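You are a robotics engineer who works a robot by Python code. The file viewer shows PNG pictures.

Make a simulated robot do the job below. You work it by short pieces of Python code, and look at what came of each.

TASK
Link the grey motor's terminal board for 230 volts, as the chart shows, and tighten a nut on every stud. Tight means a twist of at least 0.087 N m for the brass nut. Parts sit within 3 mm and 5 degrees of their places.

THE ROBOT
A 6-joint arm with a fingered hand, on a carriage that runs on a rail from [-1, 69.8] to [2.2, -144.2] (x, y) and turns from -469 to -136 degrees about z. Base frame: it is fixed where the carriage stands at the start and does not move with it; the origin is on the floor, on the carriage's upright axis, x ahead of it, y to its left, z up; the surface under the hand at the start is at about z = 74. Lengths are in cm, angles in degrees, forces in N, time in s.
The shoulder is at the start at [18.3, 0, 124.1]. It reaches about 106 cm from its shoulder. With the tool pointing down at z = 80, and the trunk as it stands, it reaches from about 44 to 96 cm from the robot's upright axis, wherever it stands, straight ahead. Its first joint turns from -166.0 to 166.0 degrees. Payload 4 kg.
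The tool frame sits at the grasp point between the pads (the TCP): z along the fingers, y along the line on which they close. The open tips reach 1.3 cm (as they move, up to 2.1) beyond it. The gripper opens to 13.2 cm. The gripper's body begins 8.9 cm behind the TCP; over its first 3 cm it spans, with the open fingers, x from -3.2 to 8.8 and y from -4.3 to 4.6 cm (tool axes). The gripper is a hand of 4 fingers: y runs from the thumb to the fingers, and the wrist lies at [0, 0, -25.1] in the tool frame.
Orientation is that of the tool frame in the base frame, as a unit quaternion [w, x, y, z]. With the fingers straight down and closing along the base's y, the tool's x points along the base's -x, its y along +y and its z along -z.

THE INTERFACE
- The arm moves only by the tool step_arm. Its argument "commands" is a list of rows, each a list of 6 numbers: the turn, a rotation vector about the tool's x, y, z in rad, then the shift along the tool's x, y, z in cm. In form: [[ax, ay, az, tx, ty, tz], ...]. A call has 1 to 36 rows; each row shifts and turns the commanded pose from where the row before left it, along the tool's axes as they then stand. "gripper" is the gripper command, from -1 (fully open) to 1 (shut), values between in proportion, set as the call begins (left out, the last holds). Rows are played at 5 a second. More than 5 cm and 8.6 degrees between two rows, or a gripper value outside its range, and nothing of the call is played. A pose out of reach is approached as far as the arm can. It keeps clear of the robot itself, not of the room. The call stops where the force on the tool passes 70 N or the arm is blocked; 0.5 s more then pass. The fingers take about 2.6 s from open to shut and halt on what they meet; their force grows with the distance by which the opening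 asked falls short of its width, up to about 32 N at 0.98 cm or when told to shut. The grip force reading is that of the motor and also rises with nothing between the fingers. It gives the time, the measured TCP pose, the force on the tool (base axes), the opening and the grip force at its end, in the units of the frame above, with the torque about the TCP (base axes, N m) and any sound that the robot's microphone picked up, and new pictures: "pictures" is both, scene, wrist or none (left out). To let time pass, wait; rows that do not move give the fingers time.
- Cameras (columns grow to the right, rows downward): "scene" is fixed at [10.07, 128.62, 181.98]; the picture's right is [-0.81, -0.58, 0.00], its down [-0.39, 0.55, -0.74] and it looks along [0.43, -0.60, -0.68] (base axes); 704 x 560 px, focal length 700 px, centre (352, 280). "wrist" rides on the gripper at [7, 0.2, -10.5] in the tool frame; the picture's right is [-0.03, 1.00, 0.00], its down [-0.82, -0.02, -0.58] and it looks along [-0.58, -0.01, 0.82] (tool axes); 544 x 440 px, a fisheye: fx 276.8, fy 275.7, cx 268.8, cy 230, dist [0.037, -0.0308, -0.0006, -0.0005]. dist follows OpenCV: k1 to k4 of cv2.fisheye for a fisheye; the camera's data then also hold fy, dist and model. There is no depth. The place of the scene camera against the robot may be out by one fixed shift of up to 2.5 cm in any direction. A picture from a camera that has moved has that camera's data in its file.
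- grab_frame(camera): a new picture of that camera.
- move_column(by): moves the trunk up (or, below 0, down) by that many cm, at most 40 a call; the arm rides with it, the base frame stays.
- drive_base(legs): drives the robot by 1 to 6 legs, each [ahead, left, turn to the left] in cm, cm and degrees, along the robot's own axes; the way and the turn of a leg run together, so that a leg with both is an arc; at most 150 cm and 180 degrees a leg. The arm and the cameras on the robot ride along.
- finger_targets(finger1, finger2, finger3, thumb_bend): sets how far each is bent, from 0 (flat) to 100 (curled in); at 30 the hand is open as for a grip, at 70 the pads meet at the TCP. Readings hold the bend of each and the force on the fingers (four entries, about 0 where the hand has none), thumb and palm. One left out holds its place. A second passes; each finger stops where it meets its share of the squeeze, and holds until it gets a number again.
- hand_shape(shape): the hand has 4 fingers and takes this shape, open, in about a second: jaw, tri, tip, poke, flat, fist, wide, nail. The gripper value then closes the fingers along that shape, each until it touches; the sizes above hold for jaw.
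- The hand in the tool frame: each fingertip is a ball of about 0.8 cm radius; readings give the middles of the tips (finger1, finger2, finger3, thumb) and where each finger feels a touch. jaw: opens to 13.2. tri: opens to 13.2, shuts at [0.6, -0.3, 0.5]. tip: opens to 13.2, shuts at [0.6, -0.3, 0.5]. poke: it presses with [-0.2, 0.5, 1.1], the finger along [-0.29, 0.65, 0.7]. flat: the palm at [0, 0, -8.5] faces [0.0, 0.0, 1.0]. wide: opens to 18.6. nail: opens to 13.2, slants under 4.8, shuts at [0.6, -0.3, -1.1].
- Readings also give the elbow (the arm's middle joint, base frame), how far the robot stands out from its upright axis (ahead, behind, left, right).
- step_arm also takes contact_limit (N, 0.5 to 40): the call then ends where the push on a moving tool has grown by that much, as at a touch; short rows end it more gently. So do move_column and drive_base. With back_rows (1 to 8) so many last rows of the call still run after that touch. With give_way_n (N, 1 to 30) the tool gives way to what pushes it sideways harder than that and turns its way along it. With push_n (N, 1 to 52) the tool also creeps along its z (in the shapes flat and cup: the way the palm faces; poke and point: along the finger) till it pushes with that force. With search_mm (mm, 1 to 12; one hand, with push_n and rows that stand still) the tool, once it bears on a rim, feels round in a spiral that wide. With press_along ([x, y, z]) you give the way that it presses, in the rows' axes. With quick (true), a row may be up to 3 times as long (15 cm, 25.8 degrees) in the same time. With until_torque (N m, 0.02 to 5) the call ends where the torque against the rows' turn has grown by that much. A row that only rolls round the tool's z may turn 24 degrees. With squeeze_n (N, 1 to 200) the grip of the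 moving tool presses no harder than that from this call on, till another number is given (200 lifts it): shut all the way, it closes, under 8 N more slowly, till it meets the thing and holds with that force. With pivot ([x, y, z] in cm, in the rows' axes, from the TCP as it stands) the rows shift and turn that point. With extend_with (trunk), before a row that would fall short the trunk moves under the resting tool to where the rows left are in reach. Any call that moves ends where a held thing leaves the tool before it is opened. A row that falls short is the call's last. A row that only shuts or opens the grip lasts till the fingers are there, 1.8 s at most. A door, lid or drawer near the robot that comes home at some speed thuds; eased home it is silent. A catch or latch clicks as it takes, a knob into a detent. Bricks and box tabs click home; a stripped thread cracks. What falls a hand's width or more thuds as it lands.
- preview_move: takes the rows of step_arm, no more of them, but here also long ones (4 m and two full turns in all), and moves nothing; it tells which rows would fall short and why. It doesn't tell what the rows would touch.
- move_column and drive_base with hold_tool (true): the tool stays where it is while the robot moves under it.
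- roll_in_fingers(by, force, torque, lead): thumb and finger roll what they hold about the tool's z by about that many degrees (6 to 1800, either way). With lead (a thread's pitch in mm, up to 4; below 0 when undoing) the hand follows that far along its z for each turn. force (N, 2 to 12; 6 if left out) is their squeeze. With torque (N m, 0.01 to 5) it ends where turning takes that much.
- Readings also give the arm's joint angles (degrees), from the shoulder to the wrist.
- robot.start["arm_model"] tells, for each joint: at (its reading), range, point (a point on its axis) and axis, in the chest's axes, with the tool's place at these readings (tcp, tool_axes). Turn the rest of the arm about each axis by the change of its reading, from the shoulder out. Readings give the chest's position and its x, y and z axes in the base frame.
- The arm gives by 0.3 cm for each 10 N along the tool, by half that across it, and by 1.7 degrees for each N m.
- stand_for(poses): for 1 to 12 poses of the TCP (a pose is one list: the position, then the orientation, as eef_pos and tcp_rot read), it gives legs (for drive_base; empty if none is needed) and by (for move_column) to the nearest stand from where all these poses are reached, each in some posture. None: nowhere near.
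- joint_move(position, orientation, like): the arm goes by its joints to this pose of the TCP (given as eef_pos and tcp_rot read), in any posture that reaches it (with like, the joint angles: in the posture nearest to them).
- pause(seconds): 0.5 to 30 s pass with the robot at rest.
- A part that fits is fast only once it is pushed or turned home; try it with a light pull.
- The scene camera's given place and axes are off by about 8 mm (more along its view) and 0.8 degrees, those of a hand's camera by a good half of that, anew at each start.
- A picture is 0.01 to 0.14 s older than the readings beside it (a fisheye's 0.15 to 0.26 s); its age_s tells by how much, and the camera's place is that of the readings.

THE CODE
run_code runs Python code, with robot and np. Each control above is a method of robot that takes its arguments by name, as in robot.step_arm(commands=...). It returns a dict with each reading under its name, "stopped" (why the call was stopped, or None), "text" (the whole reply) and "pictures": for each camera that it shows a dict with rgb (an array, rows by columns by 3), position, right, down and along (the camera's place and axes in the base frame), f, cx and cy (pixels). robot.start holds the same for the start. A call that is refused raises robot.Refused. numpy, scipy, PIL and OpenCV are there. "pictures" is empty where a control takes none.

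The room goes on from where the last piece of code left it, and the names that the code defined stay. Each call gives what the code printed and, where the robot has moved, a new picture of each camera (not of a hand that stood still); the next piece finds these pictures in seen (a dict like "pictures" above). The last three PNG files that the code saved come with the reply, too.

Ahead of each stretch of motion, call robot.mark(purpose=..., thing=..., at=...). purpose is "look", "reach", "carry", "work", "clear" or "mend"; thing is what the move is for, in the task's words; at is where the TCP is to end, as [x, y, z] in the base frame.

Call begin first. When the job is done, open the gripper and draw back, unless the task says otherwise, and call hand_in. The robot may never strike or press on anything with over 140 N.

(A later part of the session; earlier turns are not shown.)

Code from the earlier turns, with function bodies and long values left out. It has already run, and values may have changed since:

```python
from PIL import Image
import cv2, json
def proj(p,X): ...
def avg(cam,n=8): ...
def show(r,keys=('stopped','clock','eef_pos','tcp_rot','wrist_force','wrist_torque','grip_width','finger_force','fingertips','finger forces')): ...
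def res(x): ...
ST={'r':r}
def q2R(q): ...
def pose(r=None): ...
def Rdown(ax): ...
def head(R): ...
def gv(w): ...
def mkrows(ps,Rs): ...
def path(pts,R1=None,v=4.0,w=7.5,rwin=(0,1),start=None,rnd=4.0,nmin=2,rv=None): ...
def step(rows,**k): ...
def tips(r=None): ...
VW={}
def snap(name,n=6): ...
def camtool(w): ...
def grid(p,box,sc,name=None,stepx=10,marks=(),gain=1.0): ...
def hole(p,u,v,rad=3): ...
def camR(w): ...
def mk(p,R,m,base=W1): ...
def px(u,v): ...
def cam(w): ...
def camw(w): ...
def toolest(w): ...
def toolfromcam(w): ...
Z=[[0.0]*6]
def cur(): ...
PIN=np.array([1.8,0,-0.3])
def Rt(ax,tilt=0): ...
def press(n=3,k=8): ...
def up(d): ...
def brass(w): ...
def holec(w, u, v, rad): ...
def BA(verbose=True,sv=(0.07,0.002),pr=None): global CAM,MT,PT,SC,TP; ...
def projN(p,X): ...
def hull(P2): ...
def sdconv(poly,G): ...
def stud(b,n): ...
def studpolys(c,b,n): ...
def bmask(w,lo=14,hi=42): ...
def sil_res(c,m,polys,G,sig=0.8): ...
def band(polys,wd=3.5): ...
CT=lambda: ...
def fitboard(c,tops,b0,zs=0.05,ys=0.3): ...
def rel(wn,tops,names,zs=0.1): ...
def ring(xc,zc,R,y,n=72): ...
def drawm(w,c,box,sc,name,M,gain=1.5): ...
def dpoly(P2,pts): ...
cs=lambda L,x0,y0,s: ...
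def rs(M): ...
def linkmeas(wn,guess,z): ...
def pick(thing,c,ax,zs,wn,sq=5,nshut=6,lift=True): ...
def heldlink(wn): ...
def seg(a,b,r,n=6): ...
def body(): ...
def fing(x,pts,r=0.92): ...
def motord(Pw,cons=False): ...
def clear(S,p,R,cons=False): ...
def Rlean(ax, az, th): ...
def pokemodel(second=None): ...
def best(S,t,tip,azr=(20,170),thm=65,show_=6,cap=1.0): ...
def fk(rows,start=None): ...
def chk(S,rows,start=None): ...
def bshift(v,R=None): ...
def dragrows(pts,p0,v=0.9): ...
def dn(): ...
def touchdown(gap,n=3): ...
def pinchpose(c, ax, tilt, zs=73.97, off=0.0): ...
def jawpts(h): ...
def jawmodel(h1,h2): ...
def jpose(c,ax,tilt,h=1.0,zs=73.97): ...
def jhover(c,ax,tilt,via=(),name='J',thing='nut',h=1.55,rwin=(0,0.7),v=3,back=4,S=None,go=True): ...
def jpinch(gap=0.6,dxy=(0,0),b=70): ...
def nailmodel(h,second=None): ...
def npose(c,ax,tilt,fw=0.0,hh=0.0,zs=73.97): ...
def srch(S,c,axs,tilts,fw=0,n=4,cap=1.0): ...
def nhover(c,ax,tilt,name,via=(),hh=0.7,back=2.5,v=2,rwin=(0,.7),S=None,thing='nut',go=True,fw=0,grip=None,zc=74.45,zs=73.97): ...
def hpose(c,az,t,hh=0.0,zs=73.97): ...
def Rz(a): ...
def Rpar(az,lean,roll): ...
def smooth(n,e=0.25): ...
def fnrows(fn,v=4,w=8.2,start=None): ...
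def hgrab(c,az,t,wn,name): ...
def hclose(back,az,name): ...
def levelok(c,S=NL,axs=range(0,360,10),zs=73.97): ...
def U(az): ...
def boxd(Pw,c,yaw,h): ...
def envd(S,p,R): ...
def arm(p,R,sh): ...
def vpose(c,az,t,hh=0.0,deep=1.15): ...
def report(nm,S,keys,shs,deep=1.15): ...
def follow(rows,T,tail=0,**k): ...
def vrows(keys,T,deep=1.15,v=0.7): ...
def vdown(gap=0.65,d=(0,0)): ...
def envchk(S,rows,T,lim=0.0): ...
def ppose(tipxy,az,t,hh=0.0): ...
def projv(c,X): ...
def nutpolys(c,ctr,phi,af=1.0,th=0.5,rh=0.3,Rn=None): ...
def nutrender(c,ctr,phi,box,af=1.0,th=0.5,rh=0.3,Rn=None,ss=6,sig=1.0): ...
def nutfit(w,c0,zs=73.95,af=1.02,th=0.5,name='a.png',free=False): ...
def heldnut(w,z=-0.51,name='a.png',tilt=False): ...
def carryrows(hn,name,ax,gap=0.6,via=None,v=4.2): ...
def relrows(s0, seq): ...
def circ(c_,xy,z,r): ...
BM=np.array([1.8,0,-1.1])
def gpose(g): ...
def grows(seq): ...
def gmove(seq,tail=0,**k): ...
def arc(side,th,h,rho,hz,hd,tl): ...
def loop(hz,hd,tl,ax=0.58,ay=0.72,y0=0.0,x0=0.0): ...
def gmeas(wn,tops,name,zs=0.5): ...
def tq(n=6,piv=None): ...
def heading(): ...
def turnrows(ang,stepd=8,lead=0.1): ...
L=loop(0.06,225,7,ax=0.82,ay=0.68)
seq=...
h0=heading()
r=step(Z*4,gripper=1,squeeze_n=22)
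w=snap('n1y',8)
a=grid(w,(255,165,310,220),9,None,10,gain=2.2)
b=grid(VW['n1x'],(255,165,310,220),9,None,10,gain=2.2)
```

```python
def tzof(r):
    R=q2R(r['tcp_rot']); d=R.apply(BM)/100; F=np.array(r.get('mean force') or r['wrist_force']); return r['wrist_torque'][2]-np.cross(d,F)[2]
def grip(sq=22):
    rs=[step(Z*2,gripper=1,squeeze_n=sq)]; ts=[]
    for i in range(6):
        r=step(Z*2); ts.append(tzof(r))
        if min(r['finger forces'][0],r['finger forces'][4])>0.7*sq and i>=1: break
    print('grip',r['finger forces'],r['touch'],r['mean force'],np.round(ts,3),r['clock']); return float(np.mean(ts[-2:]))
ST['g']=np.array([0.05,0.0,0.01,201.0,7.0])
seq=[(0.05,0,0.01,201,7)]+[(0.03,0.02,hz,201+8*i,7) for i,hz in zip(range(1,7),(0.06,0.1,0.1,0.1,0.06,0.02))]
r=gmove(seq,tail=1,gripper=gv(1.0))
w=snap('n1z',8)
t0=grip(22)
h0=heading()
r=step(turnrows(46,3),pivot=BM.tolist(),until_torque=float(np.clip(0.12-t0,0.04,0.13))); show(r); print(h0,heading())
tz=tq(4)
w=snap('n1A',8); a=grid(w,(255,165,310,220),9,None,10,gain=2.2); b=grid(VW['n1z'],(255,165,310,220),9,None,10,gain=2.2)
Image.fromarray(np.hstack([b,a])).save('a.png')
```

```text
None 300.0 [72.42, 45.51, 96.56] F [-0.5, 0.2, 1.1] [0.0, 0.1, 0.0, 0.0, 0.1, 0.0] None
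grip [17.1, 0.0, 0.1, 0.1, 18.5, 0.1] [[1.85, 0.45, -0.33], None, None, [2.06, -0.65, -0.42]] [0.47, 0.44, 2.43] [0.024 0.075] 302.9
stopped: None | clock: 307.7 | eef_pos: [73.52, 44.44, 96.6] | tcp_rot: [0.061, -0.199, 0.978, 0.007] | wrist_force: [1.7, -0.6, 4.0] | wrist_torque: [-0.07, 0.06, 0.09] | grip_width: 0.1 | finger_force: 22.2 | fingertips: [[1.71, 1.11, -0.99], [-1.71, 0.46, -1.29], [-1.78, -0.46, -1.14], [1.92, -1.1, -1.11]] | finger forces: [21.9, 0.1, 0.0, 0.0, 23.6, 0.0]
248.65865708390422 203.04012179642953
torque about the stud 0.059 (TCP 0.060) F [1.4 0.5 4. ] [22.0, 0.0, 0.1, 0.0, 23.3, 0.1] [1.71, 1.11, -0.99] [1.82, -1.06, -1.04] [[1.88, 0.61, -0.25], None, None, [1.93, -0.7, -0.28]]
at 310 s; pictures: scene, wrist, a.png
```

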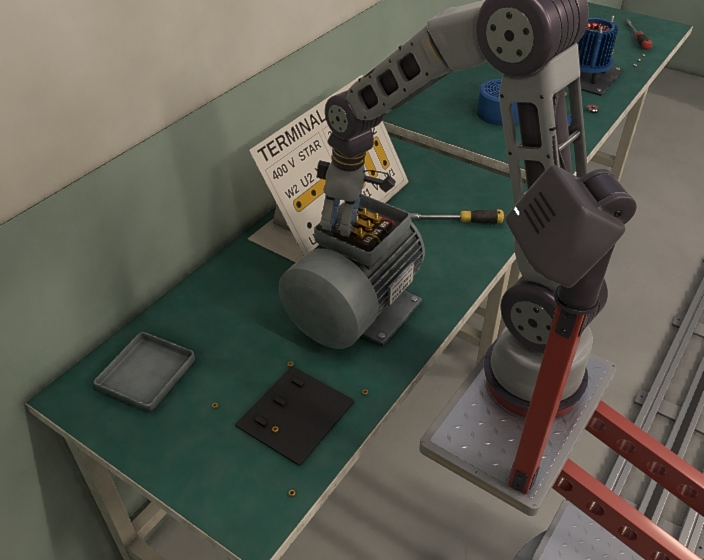

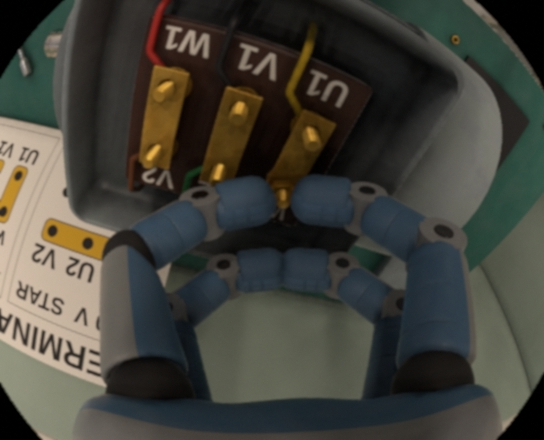

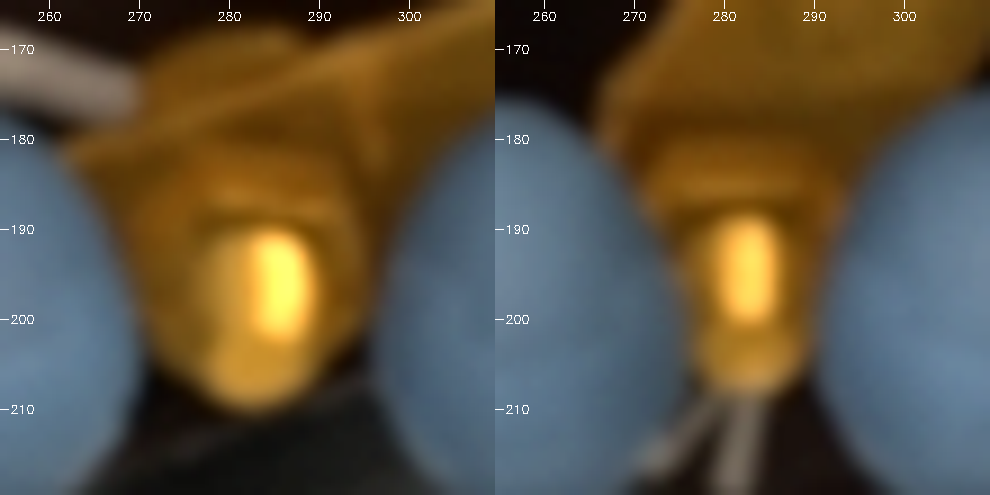

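```python
ST['g']=np.array([0.03,0.02,0.01,203.0,7.0])
seq=[(0.03,0.02,0.01,203,7)]+[(0.03,0.02,hz,203+7.5*i,7) for i,hz in zip(range(1,5),(0.08,0.1,0.08,0.05))]
r=gmove(seq,tail=1,gripper=gv(1.0))
w=snap('n1B',8)
t0=grip(22)
h0=heading()
r=step(turnrows(26,2),pivot=BM.tolist(),until_torque=0.115); show(r); print(h0,heading())
tz=tq(4)
w=snap('n1C',8); a=grid(w,(255,165,310,220),9,None,10,gain=2.2); b=grid(VW['n1B'],(255,165,310,220),9,None,10,gain=2.2)
Image.fromarray(np.hstack([b,a])).save('a.png')
```

```text
None 312.4 [73.03, 45.14, 96.57] F [0.1, 0.1, 0.0] [0.0, 0.1, 0.1, 0.0, 0.0, 0.0] None
grip [5.2, 0.1, 0.1, 0.0, 4.8, 0.0] [[1.78, 0.5, -0.5], None, None, [1.93, -0.43, -0.49]] [-0.23, 0.74, 1.78] [-0.009  0.027  0.006  0.042  0.004  0.002] 316.5
stopped: None | clock: 321.4 | eef_pos: [73.45, 44.45, 96.61] | tcp_rot: [0.063, -0.235, 0.97, 0.012] | wrist_force: [-2.7, -3.3, 3.8] | wrist_torque: [-0.05, 0.06, 0.11] | grip_width: 0.07 | finger_force: 21.8 | fingertips: [[1.79, 1.09, -0.91], [-1.83, 0.5, -1.38], [-1.81, -0.51, -1.35], [1.79, -0.96, -1.05]] | finger forces: [20.6, 0.1, 0.1, 0.1, 23.5, 0.0]
232.859385701068 207.26054675030994
torque about the stud 0.054 (TCP 0.083) F [-2.8 -3.1  3.9] [20.5, 0.0, 0.1, 0.1, 23.5, 0.0] [1.79, 1.09, -0.91] [1.79, -0.96, -1.05] [[1.79, 0.6, -0.34], None, None, [1.9, -0.57, -0.35]]
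at 323 s; pictures: scene, wrist, a.png
```

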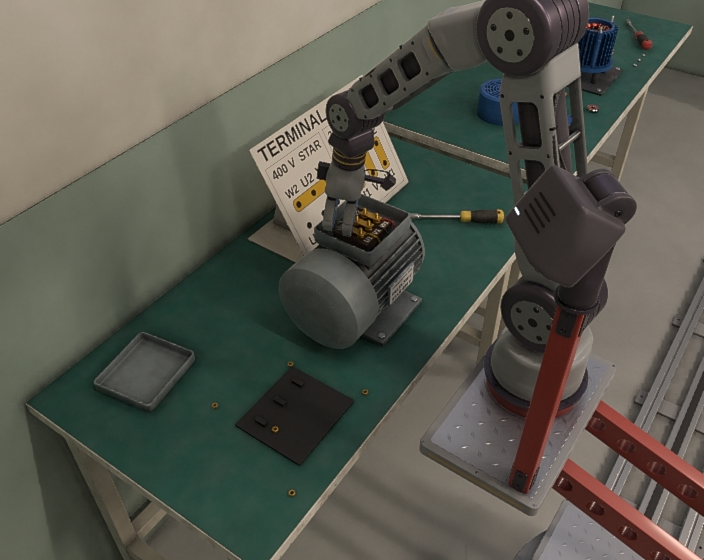

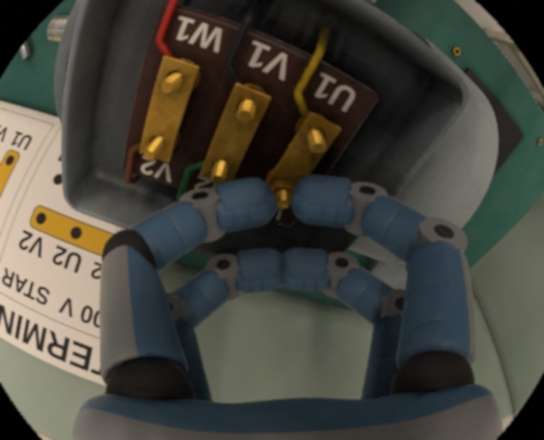

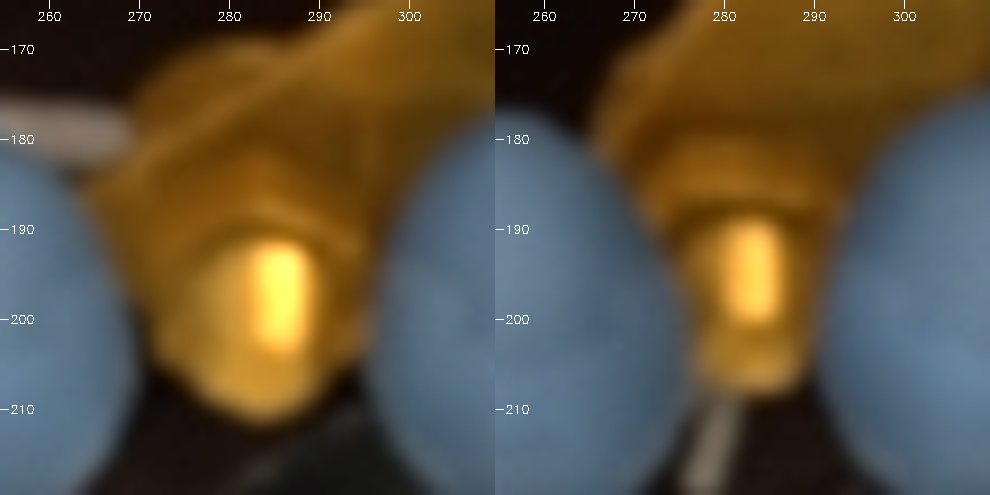

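```python
r=step(turnrows(-18,6,lead=0),pivot=BM.tolist()); print(heading(),r['finger forces'],r['touch'])
t0=tq(3)
h0=heading()
r=step(turnrows(9,1.5),pivot=BM.tolist(),until_torque=float(np.clip(0.125-t0,0.04,0.13))); show(r); print(h0,heading())
tz=tq(4)
w=snap('n1D',8); a=grid(w,(255,165,310,220),9,None,10,gain=2.2); b=grid(VW['n1C'],(255,165,310,220),9,None,10,gain=2.2)
Image.fromarray(np.hstack([b,a])).save('a.png')
```

```text
224.67591534470085 [21.1, 0.0, 0.0, 0.0, 21.3, 0.1] [[1.72, 0.57, -0.26], None, None, [2.1, -0.51, -0.35]]
torque about the stud -0.002 (TCP -0.040) F [0.6 3.4 5.1] [21.8, 0.0, 0.0, 0.0, 21.0, 0.1] [1.79, 1.09, -0.91] [1.93, -1.03, -1.09] [[1.72, 0.6, -0.31], None, None, [2.08, -0.52, -0.42]]
stopped: stopped in row 6: the torque grew by the amount asked; the commanded pose is now the measured one | clock: 327.7 | eef_pos: [73.34, 44.73, 96.73] | tcp_rot: [0.06, -0.319, 0.946, 0.017] | wrist_force: [-0.8, 0.3, 0.9] | wrist_torque: [-0.04, 0.02, 0.09] | grip_width: 0.05 | finger_force: 22.0 | fingertips: [[1.79, 1.09, -0.91], [-1.83, 0.5, -1.38], [-1.81, -0.51, -1.35], [1.88, -0.99, -0.95]] | finger forces: [20.4, 0.0, 0.0, 0.0, 21.7, 0.0]
224.67591534470085 217.29119103668074
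torque about the stud -0.002 (TCP -0.007) F [-1.5 -0.8  0.8] [20.2, 0.0, 0.0, 0.1, 20.7, 0.1] [1.79, 1.09, -0.91] [1.79, -1.02, -0.95] [[1.7, 0.56, -0.28], None, None, [1.98, -0.44, -0.3]]
at 330 s; pictures: scene, wrist, a.png
```

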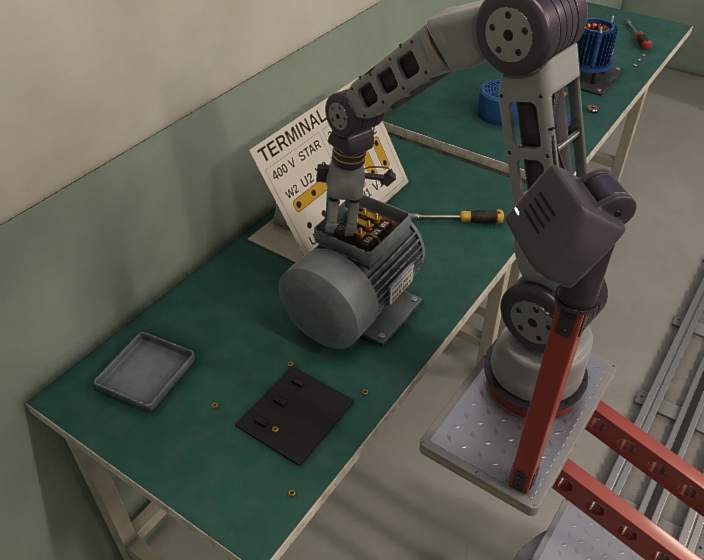

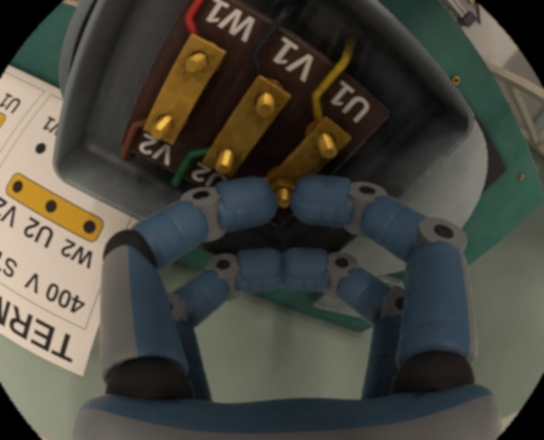

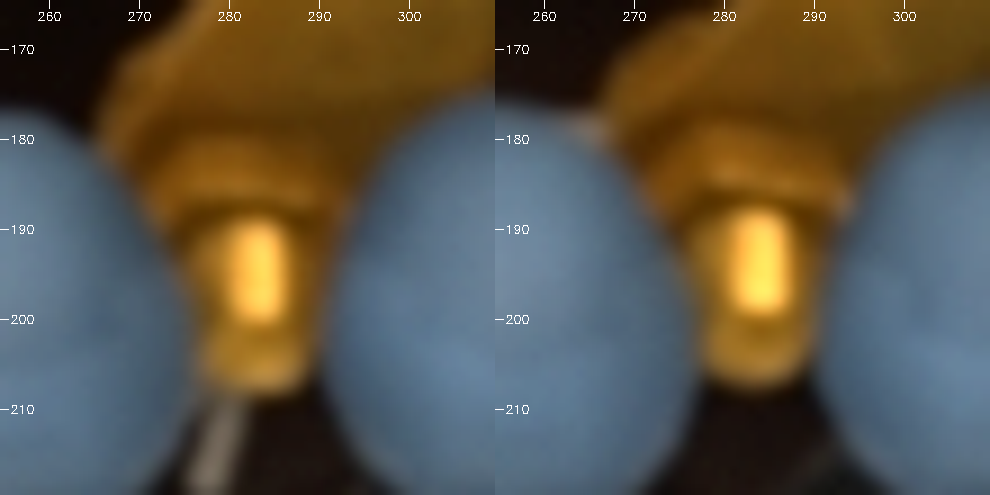

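```python
h0=heading()
r=step(turnrows(2.0,1.0),pivot=BM.tolist()); print(h0,heading(),tzof(r),r['wrist_torque'],r['wrist_force'])
ts=[]
for i in range(8):
    r=step(Z); ts.append(tzof(r))
print(np.round(ts,3),np.mean(ts),r['clock'],r['finger forces'],r['touch'],r.get('mean force'),r['wrist_force'])
w=snap('n1E',8); a=grid(w,(255,165,310,220),9,None,10,gain=2.2); b=grid(VW['n1D'],(255,165,310,220),9,None,10,gain=2.2)
Image.fromarray(np.hstack([b,a])).save('a.png')
```

```text
216.92424424260935 215.2605801904691 0.04998827552183454 [-0.06, 0.01, 0.06] [-3.8, -3.3, 0.4]
[0.054 0.064 0.041 0.031 0.054 0.054 0.042 0.053] 0.049200707722620876 332.9 [19.7, 0.1, 0.0, 0.0, 22.0, 0.0] [[1.71, 0.61, -0.32], None, None, [1.99, -0.63, -0.36]] [-2.33, -4.01, 0.11] [-3.9, -3.3, 0.9]
at 333 s; pictures: scene, wrist, a.png
```

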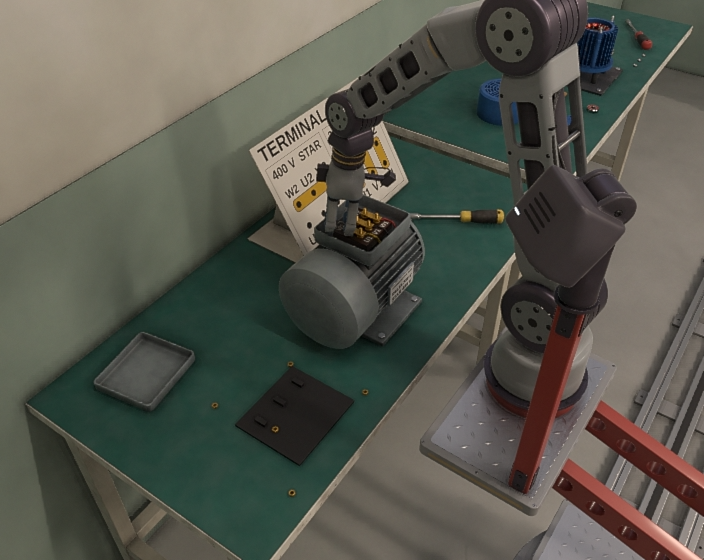

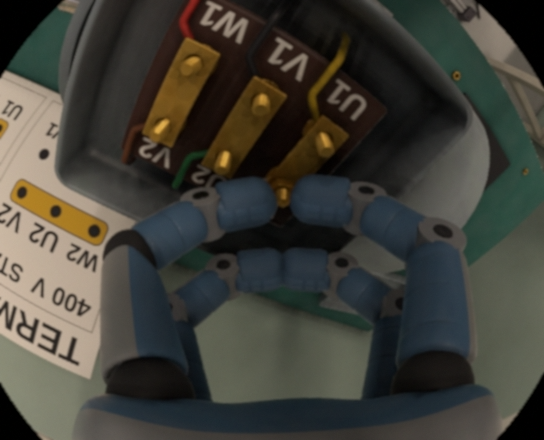

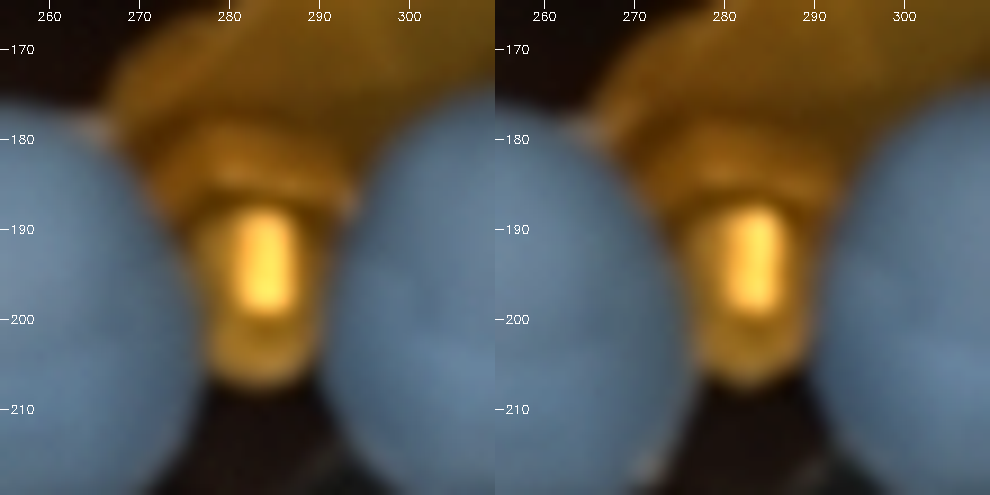

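```python
def rd(n=3):
    ts=[]
    for i in range(n): r=step(Z); ts.append(tzof(r))
    return ts
def rep(r,ts):
    F=Rdown(heading()).inv().apply(r.get('mean force') or r['wrist_force']); t=r['touch']
    print('hd %.1f'%heading(),np.round(ts,3),'mean %.3f'%np.mean(ts),'F',F.round(1),r['finger forces'][0],r['finger forces'][4],t[0],t[3],r['clock'])
r=step(turnrows(-13,6.5,lead=0)+Z*2,pivot=BM.tolist(),gripper=1,squeeze_n=30); ts=[tzof(r)]+rd(2); rep(ST['r'],ts)
for i in range(5):
    r=step(turnrows(2,2),pivot=BM.tolist()); ts=[tzof(r)]+rd(2); rep(ST['r'],ts)
    if np.mean(ts)>0.115: break
w=snap('n1F',8); a=grid(w,(255,165,310,220),9,None,10,gain=2.2); b=grid(VW['n1E'],(255,165,310,220),9,None,10,gain=2.2)
Image.fromarray(np.hstack([b,a])).save('a.png')
```

```text
hd 228.3 [0.064 0.05  0.061] mean 0.059 F [-3.2 -1.   0.4] 25.5 28.8 [1.77, 0.53, -0.26] [2.21, -0.5, -0.35] 334.4
hd 226.4 [0.124 0.061 0.014] mean 0.067 F [ 0.7 -0.8 -2.9] 26.9 29.9 [1.66, 0.5, -0.24] [2.09, -0.5, -0.28] 336.2
hd 224.6 [0.078 0.081 0.08 ] mean 0.080 F [-0.4  1.  -3.3] 28.6 29.3 [1.67, 0.51, -0.29] [2.13, -0.5, -0.25] 338.3
hd 222.4 [0.144 0.128 0.1  ] mean 0.124 F [ 0.3 -0.5 -2.7] 27.5 30.4 [1.67, 0.55, -0.29] [2.06, -0.43, -0.34] 340.4
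at 340 s; pictures: scene, wrist, a.png
```

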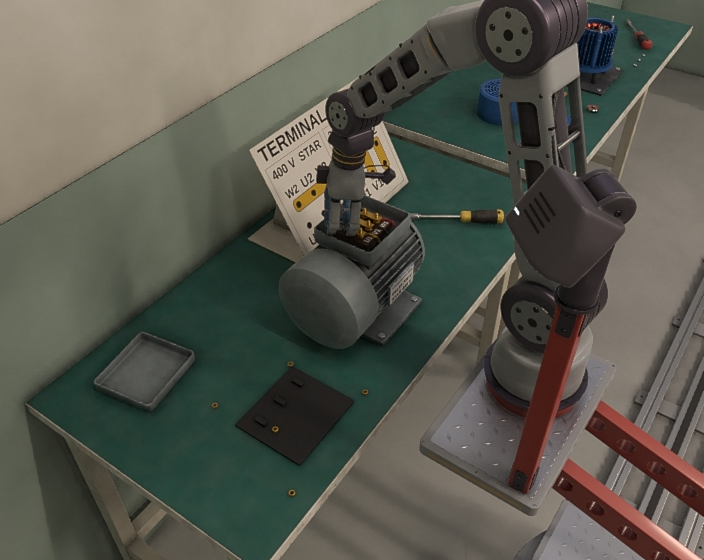

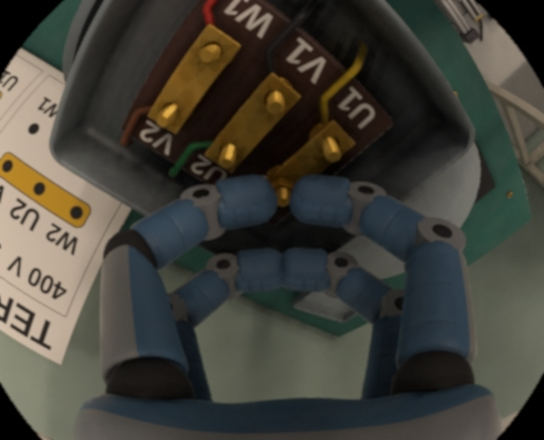

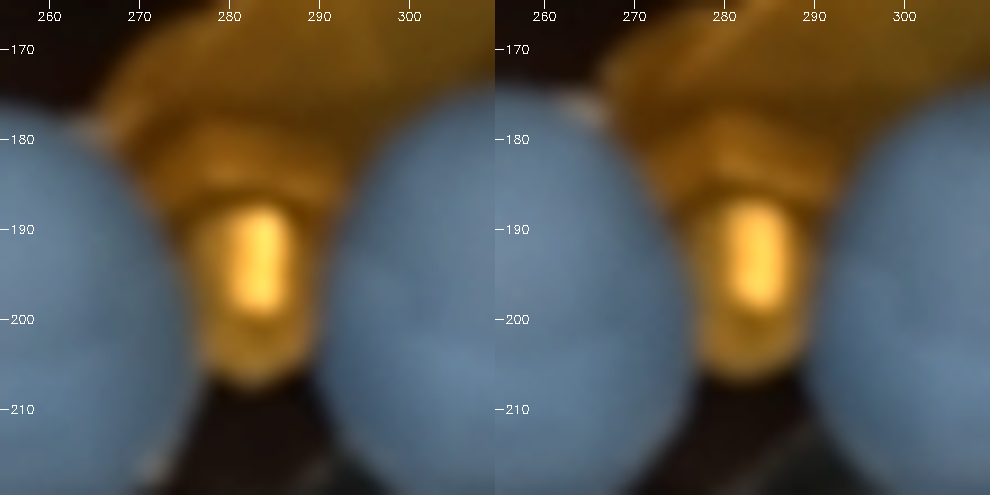

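```python
def sideview(w,xp,name,yr=(-6,6),zr=(-6,1),sc=90,gain=1.8):
    c=CT(); ys=np.arange(yr[0],yr[1],1/sc); zs=np.arange(zr[0],zr[1],1/sc); Y,Zz=np.meshgrid(ys,zs)
    P=np.stack([np.full_like(Y,xp),Y,Zz],-1)-c['position']; a=P@c['right'];b=P@c['down'];d=P@c['along']
    r=np.hypot(a,b); t=np.arctan2(r,d); k=c['dist']; td=t*(1+k[0]*t**2+k[1]*t**4+k[2]*t**6+k[3]*t**8)
    im=cv2.remap(np.clip(w['rgb']*gain,0,255).astype(np.uint8),(c['cx']+c['f']*td*a/r).astype(np.float32),(c['cy']+c['fy']*td*b/r).astype(np.float32),cv2.INTER_CUBIC)
    for y in range(yr[0],yr[1]): x=int((y-yr[0])*sc); cv2.line(im,(x,0),(x,im.shape[0]),(255,255,0),1); cv2.putText(im,str(y),(x+2,12),0,0.4,(255,255,255),1)
    for z in range(zr[0],zr[1]): x=int((z-zr[0])*sc); cv2.line(im,(0,x),(im.shape[1],x),(255,255,0),1); cv2.putText(im,str(z),(2,x+12),0,0.4,(255,255,255),1)
    if name: Image.fromarray(im).save(name)
    return im
sideview(VW['n1hl'],2.55,'a.png'); sideview(VW['n1hl'],-1.05,'b.png')
s=avg('scene',10); grid(s,(310,180,390,250),12,'c.png',10,gain=1.4)
```

```text
at 340 s; pictures: a.png, b.png, c.png
```

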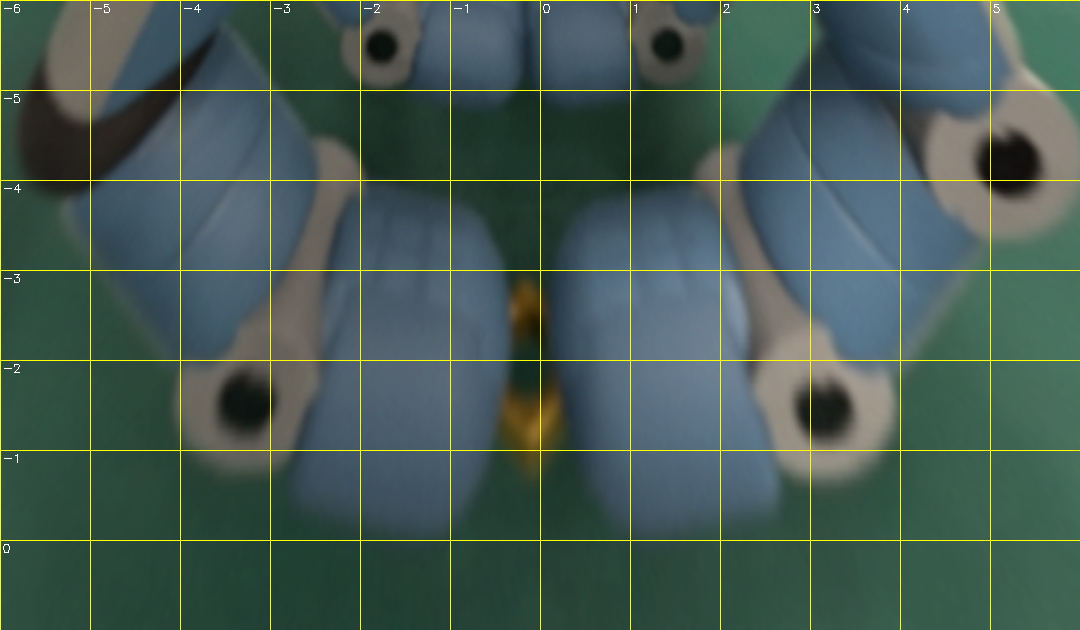

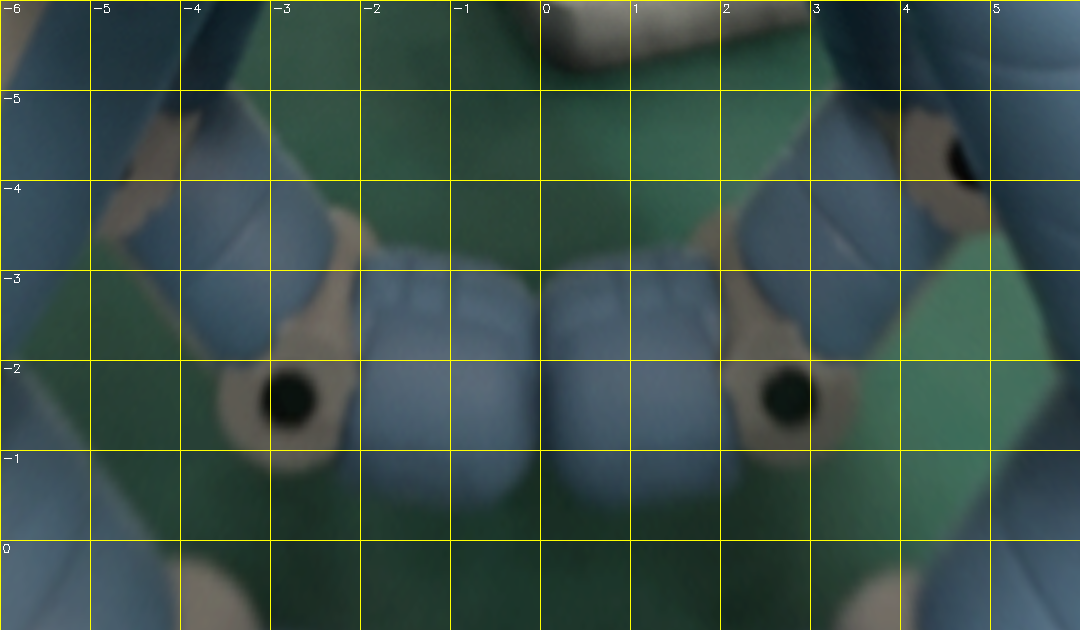

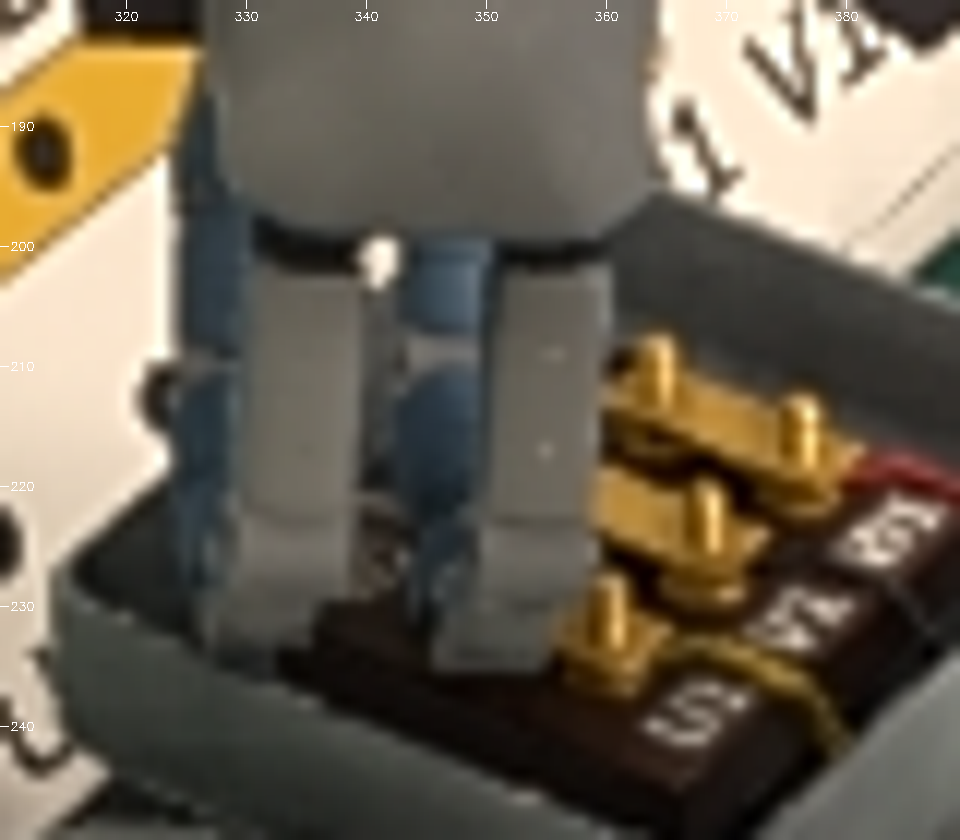

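```python
NUT={'n3':(56.02,60.38,73.95),'n4':(77.35,79.16,73.95),'n5':(64.34,77.04,74.56),'n6':(54.1,84.99,73.95),'n2':(72.23,63.18,73.95)}
rowsim=[]
for n,c in NUT.items():
    cand=[]
    for k,w in VW.items():
        try:
            if 'position' not in w or w.get('model')!='fisheye' or 'r' not in w: continue
            c_=cam(w); X=np.array(c)+[0,0,.4]; u=proj(c_,X); d=np.linalg.norm(X-c_['position'])
            if not(26<u[0]<518 and 26<u[1]<400): continue
            p=w['rgb'][int(u[1])-5:int(u[1])+6,int(u[0])-5:int(u[0])+6].astype(float); t=(p[...,0]-.5*p[...,1]-.5*p[...,2]).max()
            if t>18: cand.append((d/((c_['position'][2]-X[2])/d),k,u))
        except Exception as e: pass
    cand.sort(key=lambda x:x[0]); print(n,[(round(a,1),k) for a,k,_ in cand[:4]]); ims=[]
    for a,k,u in cand[:2]:
        try:
            nutfit(VW[k],c[:2],zs=c[2],name='t.png'); ims.append(np.array(Image.open('t.png').resize((240,240))))
        except Exception as e: print(e)
    while len(ims)<2: ims.append(np.zeros((240,240,3),np.uint8))
    rowsim.append(np.vstack(ims))
Image.fromarray(np.hstack(rowsim)).save('a.png')
```

```text
n3 [(np.float64(15.7), 'H3x'), (np.float64(31.7), 'H2a'), (np.float64(43.2), 'H2d'), (np.float64(43.3), 'H2c')]
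nut [56.046 60.324] flat normal 45.3 headings [135, 195, 255, 315, 15, 75] af 1.02 rms 4.26
nut [56.175 60.393] flat normal 51.5 headings [141, 201, 261, 321, 21, 81] af 1.02 rms 9.12
n4 [(np.float64(25.6), 'L2h0'), (np.float64(26.3), 'L2hl'), (np.float64(26.4), 'L2h'), (np.float64(34.0), 'n1h')]
nut [77.431 79.351] flat normal 24.5 headings [114, 174, 234, 294, 354, 54] af 1.02 rms 2.73
nut [77.532 79.285] flat normal 21.9 headings [112, 172, 232, 292, 352, 52] af 1.02 rms 3.3
n5 [(np.float64(19.6), 'J3c'), (np.float64(19.7), 'J3p'), (np.float64(19.9), 'K3h2'), (np.float64(20.8), 'K3g')]
nut [64.241 77.071] flat normal 40.5 headings [131, 191, 251, 311, 11, 71] af 1.02 rms 7.89
nut [64.165 76.652] flat normal 2.3 headings [92, 152, 212, 272, 332, 32] af 1.02 rms 6.74
n6 [(np.float64(31.6), 'J3l'), (np.float64(32.0), 'K3h2'), (np.float64(35.0), 'K3g'), (np.float64(35.3), 'K3p')]
nut [53.749 85.177] flat normal 41.6 headings [132, 192, 252, 312, 12, 72] af 1.02 rms 4.86
nut [54.127 84.964] flat normal 50.3 headings [140, 200, 260, 320, 20, 80] af 1.02 rms 3.58
n2 [(np.float64(10.0), 'n1hp'), (np.float64(11.9), 'n1h'), (np.float64(13.0), 'n1hl'), (np.float64(15.9), 'H2d')]
nut [72.164 63.196] flat normal 24.5 headings [115, 175, 235, 295, 355, 55] af 1.02 rms 4.51
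nut [72.233 63.177] flat normal 23.2 headings [113, 173, 233, 293, 353, 53] af 1.02 rms 5.7
at 340 s; pictures: t.png, a.png
```

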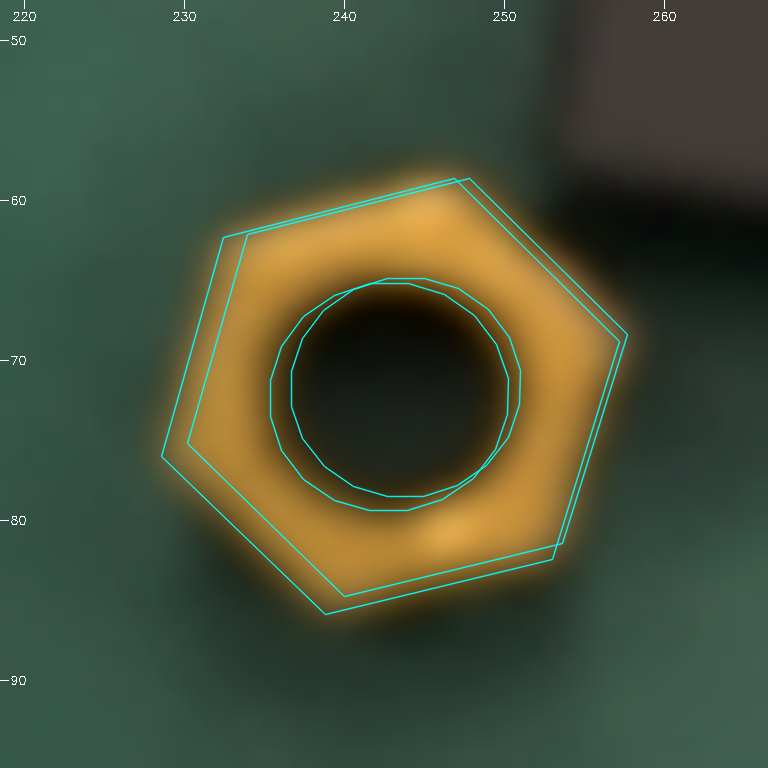

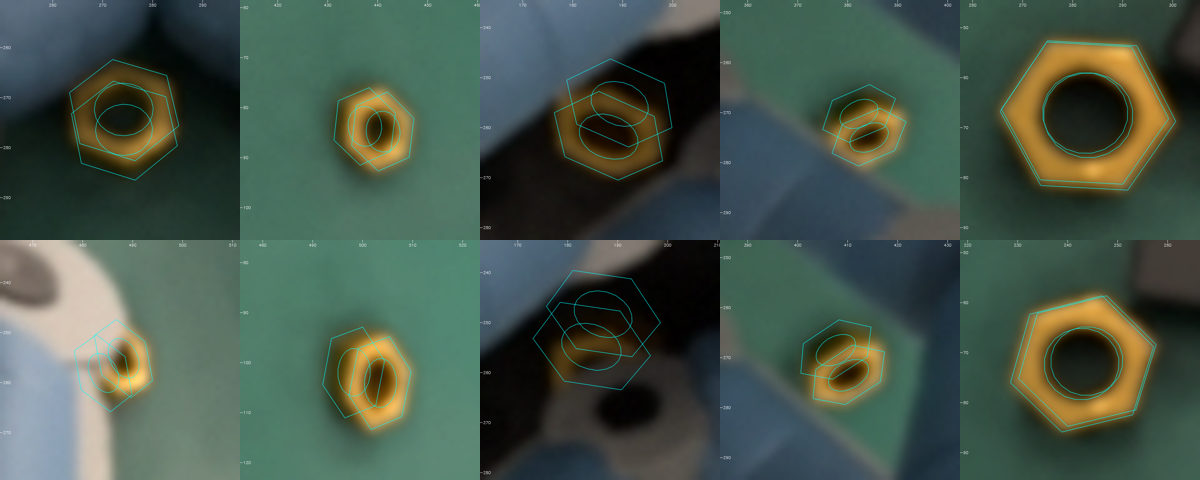

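```python
def nailmodel2(h,hi=None):
    S=body()
    for x in(1.8,-1.8):
        hh=h if x>0 or hi is None else hi
        for sg in(1,-1): S+=fing(x,[(sg*a,b) for a,b in[(hh,-1.1),(hh+2.15,-1.52),(hh*0.6+4.6,-4.25),(2.6,-8.7)]],0.8)
    return np.array(S)
S=nailmodel2(1.72); SH=nailmodel2(1.06,0.6)
def tohover(c,ax,via,name,zs=73.95,rwin=(0.12,0.8),lim=0.8,hov=1.7,rv=None,go=True,pre=Z,**k):
    Rg=Rt(ax); tgt=np.r_[c[:2],zs+hov]-Rg.apply(PIN); T=cur(); p=T[0]
    rows=path([p+[0,0,4.0]]+[v for v in via]+[tgt+[0,0,7],tgt],Rg,v=4.4,w=8.3,start=T,rnd=7,rwin=rwin,rv=rv)
    L=fk(rows,T); print([np.round(p,1).tolist() for p,_ in L][:5]); E=[envd(S,*x) for x in L[3:]]; m={k_:round(float(min(e[k_] for e in E)),2) for k_ in E[0]}; print(m,len(rows))
    t=robot.preview_move(commands=rows)['text']; print(t.split('\n')[0])
    if not go or 'every row' not in t or min(m.values())<lim: print(t); return None
    robot.mark(purpose='clear',thing='nut',at=(p+[0,0,2]).tolist())
    r=step(pre+rows[:2],gripper=gv(1.7)) if False else None
    robot.mark(purpose='reach',thing='nut',at=tgt.tolist())
    r=step(pre+rows+Z*2,gripper=gv(1.7),**k); show(r,('stopped','clock','eef_pos','wrist_force','fingertips','joint angles'))
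    w=snap(name,8); return nutfit(w,c[:2],zs=zs)
res=tohover(np.array([77.4,79.2]),173,[[76,60,100.5]],'n4h',go=False)
```

```text
[[73.2, 45.0, 97.8], [73.4, 45.9, 99.6], [73.9, 49.0, 100.5], [74.7, 53.0, 100.6], [75.4, 57.0, 100.1]]
{'motor': 4.87, 'mat': 5.29, 'ridge': 6.81, 'lid': 4.1} 15
every row is in reach
every row is in reach
fingertips at the last pose, as now bent (base frame): [[77.7, 80.1, 76.3], [81.2, 79.2, 76.6], [81.1, 78.2, 76.6], [77.3, 78.2, 76.3]]
at 340 s; pictures: scene, wrist
```

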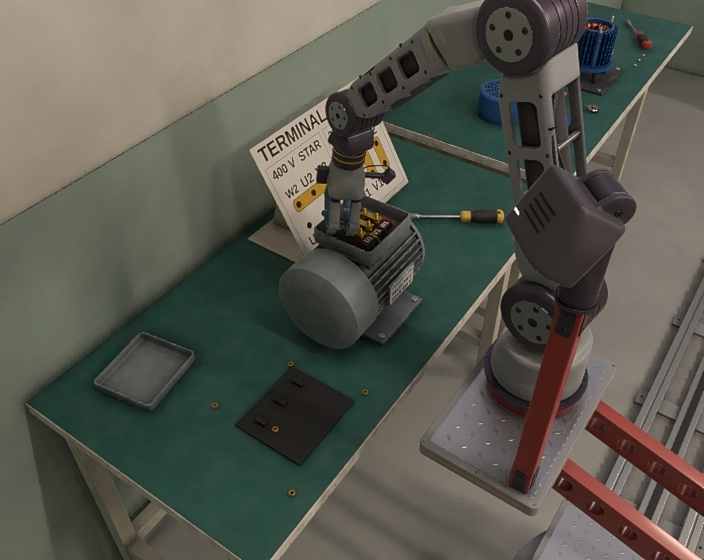

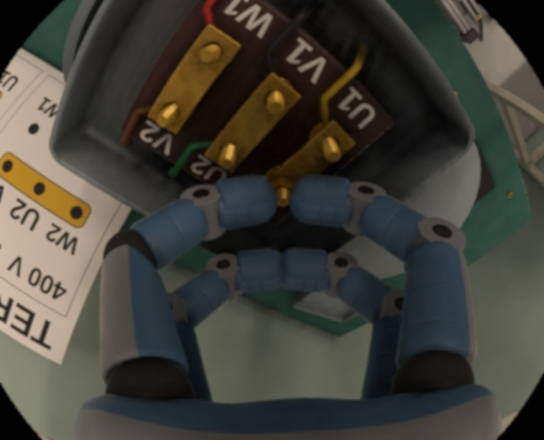

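```python
def release():
    robot.mark(purpose='clear',thing='nut',at=(pose()[0]+[0,0,1.2]).tolist())
    r=step(Z*2+[up(0.4),up(0.9)],gripper=gv(1.7)); print('released',r['stopped'],r['wrist_force'],r['finger forces'],r['clock'])
def tohover(c,ax,via,name,zs=73.95,rwin=(0.1,0.8),lim=0.8,hov=1.7,rv=None,go=True,rise=3.0,**k):
    Rg=Rt(ax); tgt=np.r_[c[:2],zs+hov]-Rg.apply(PIN); T=cur(); p=T[0]
    rows=path([p+[0,0,rise]]+[v for v in via]+[tgt+[0,0,7],tgt],Rg,v=4.4,w=8.3,start=T,rnd=7,rwin=rwin,rv=rv)
    L=fk(rows,T); print([np.round(p,1).tolist() for p,_ in L][:5]); E=[envd(S,*x) for x in L[2:]]; m={k_:round(float(min(e[k_] for e in E)),2) for k_ in E[0]}; print(m,len(rows))
    t=robot.preview_move(commands=rows)['text']; print(t.split('\n')[0])
    if not go or 'every row' not in t or min(m.values())<lim: print(t); return None
    robot.mark(purpose='reach',thing='nut',at=tgt.tolist())
    r=step(rows+Z*2,**k); show(r,('stopped','clock','eef_pos','wrist_force','fingertips','joint angles'))
    w=snap(name,8); return nutfit(w,c[:2],zs=zs)
release(); w=snap('n1out',4); grid(w,(240,140,330,220),8,'b.png',10,gain=1.6)
res=tohover(np.array([77.4,79.2]),173,[[76,60,100.5]],'n4h')
```

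```text
released None [0.0, 0.5, 0.2] [0.0, 0.1, 0.0, 0.0, 0.0, 0.0] 342.6
[[73.2, 44.9, 99.1], [73.5, 46.8, 100.4], [74.2, 50.3, 100.8], [75.0, 54.6, 100.6], [75.8, 58.8, 99.6]]
{'motor': 5.02, 'mat': 5.29, 'ridge': 6.81, 'lid': 4.1} 14
every row is in reach
stopped: None | clock: 345.9 | eef_pos: [79.06, 79.02, 75.35] | wrist_force: [-0.3, 0.6, -0.5] | fingertips: [[1.8, 1.72, -1.15], [-1.84, 1.66, -1.04], [-1.81, -1.6, -1.09], [1.81, -1.66, -1.08]] | joint angles: [-31.6, 48.6, 0.0, 97.2, 0.1, 34.6, -51.4]
nut [77.419 79.236] flat normal 25.2 headings [115, 175, 235, 295, 355, 55] af 1.02 rms 2.94
at 346 s; pictures: scene, wrist, b.png, a.png
```

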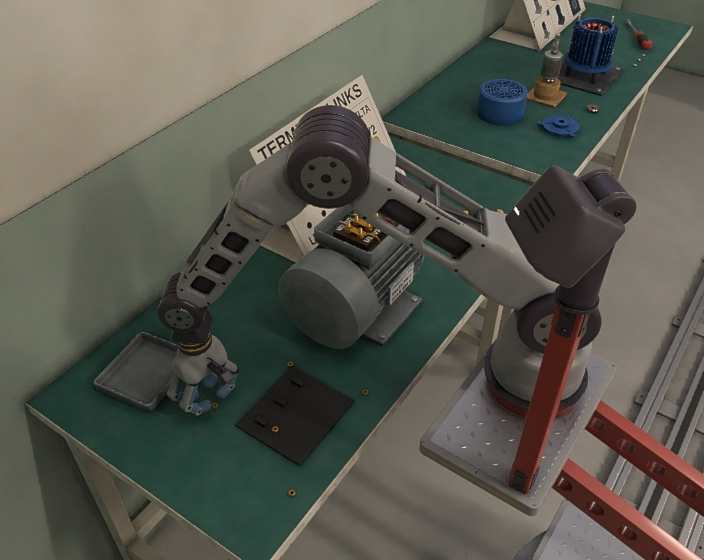

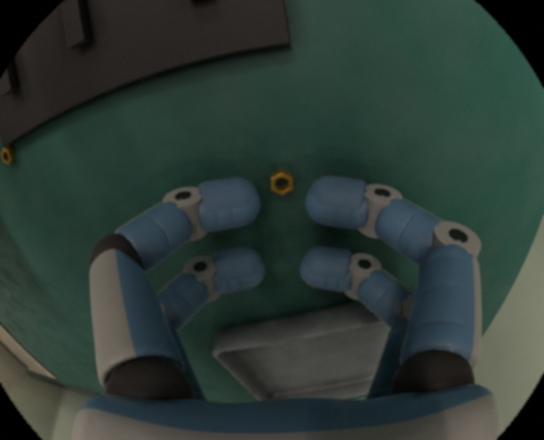

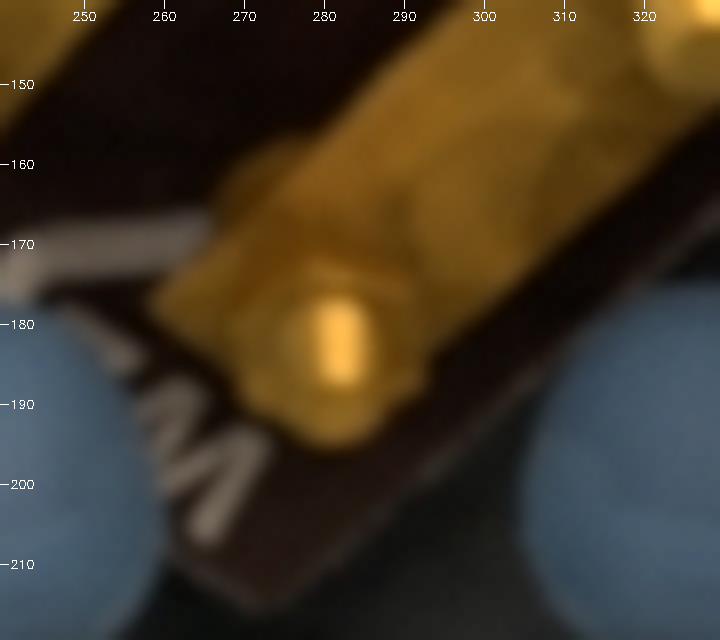

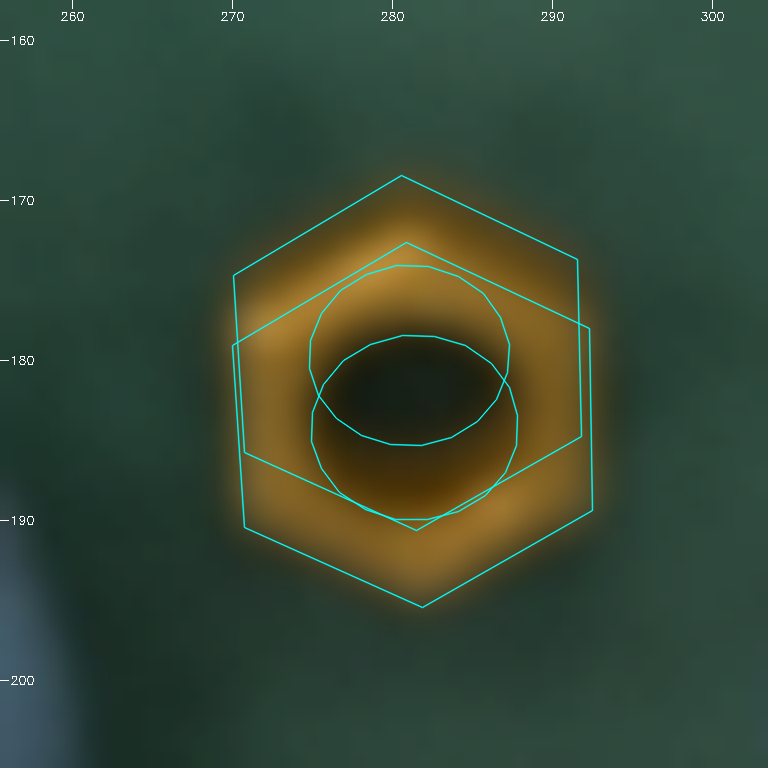

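```python
c,phi=res
ok=pick('nut',c,175,73.95,'n4h'); print(ok)
if ok: hn=heldnut(VW['n4hl'],z=-0.42,tilt=True)
```

```text
stopped: None | eef_pos: [79.25, 79.02, 73.57] | wrist_force: [-0.8, -0.3, -0.3]
press [79.28, 79.04, 73.59] [0.4, 0.3, 4.4] [-0.31, -0.31, 3.34] 348.1
[[1.83, 1.57, -0.33], [-1.79, 1.56, -0.36], None, [1.94, -1.52, -0.33]]
stopped: None | clock: 349.5 | eef_pos: [79.28, 79.05, 73.56] | tcp_rot: [-0.001, 0.044, 0.999, -0.001] | wrist_force: [-0.3, 1.0, 3.4] | wrist_torque: [0.0, 0.04, 0.01] | grip_width: 0.34 | finger_force: 4.9 | fingertips: [[1.81, 0.99, -1.06], [-1.83, 0.59, -1.27], [-1.8, -0.69, -1.2], [1.74, -1.11, -1.09]] | finger forces: [5.0, 0.1, 0.0, 0.0, 5.1, 0.0]
[[2.0, 0.55, -0.72], None, None, [1.81, -0.54, -0.81]]
stopped: None | clock: 350.7 | eef_pos: [79.28, 79.07, 76.49] | tcp_rot: [-0.001, 0.044, 0.999, -0.001] | wrist_force: [0.0, -0.7, 0.3] | wrist_torque: [-0.02, -0.01, -0.01] | grip_width: 0.3 | finger_force: 4.9 | fingertips: [[1.81, 0.99, -1.06], [-1.83, 0.59, -1.27], [-1.8, -0.69, -1.2], [1.74, -1.11, -1.09]] | finger forces: [4.0, 0.1, 0.0, 0.0, 4.2, 0.1]
[[1.93, 0.45, -0.41], None, None, [1.88, -0.64, -0.49]]
True
held [ 1.892 -0.094] turn 5.1 tilt -5.4 rms 5.56
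at 351 s; pictures: scene, wrist, a.png
```

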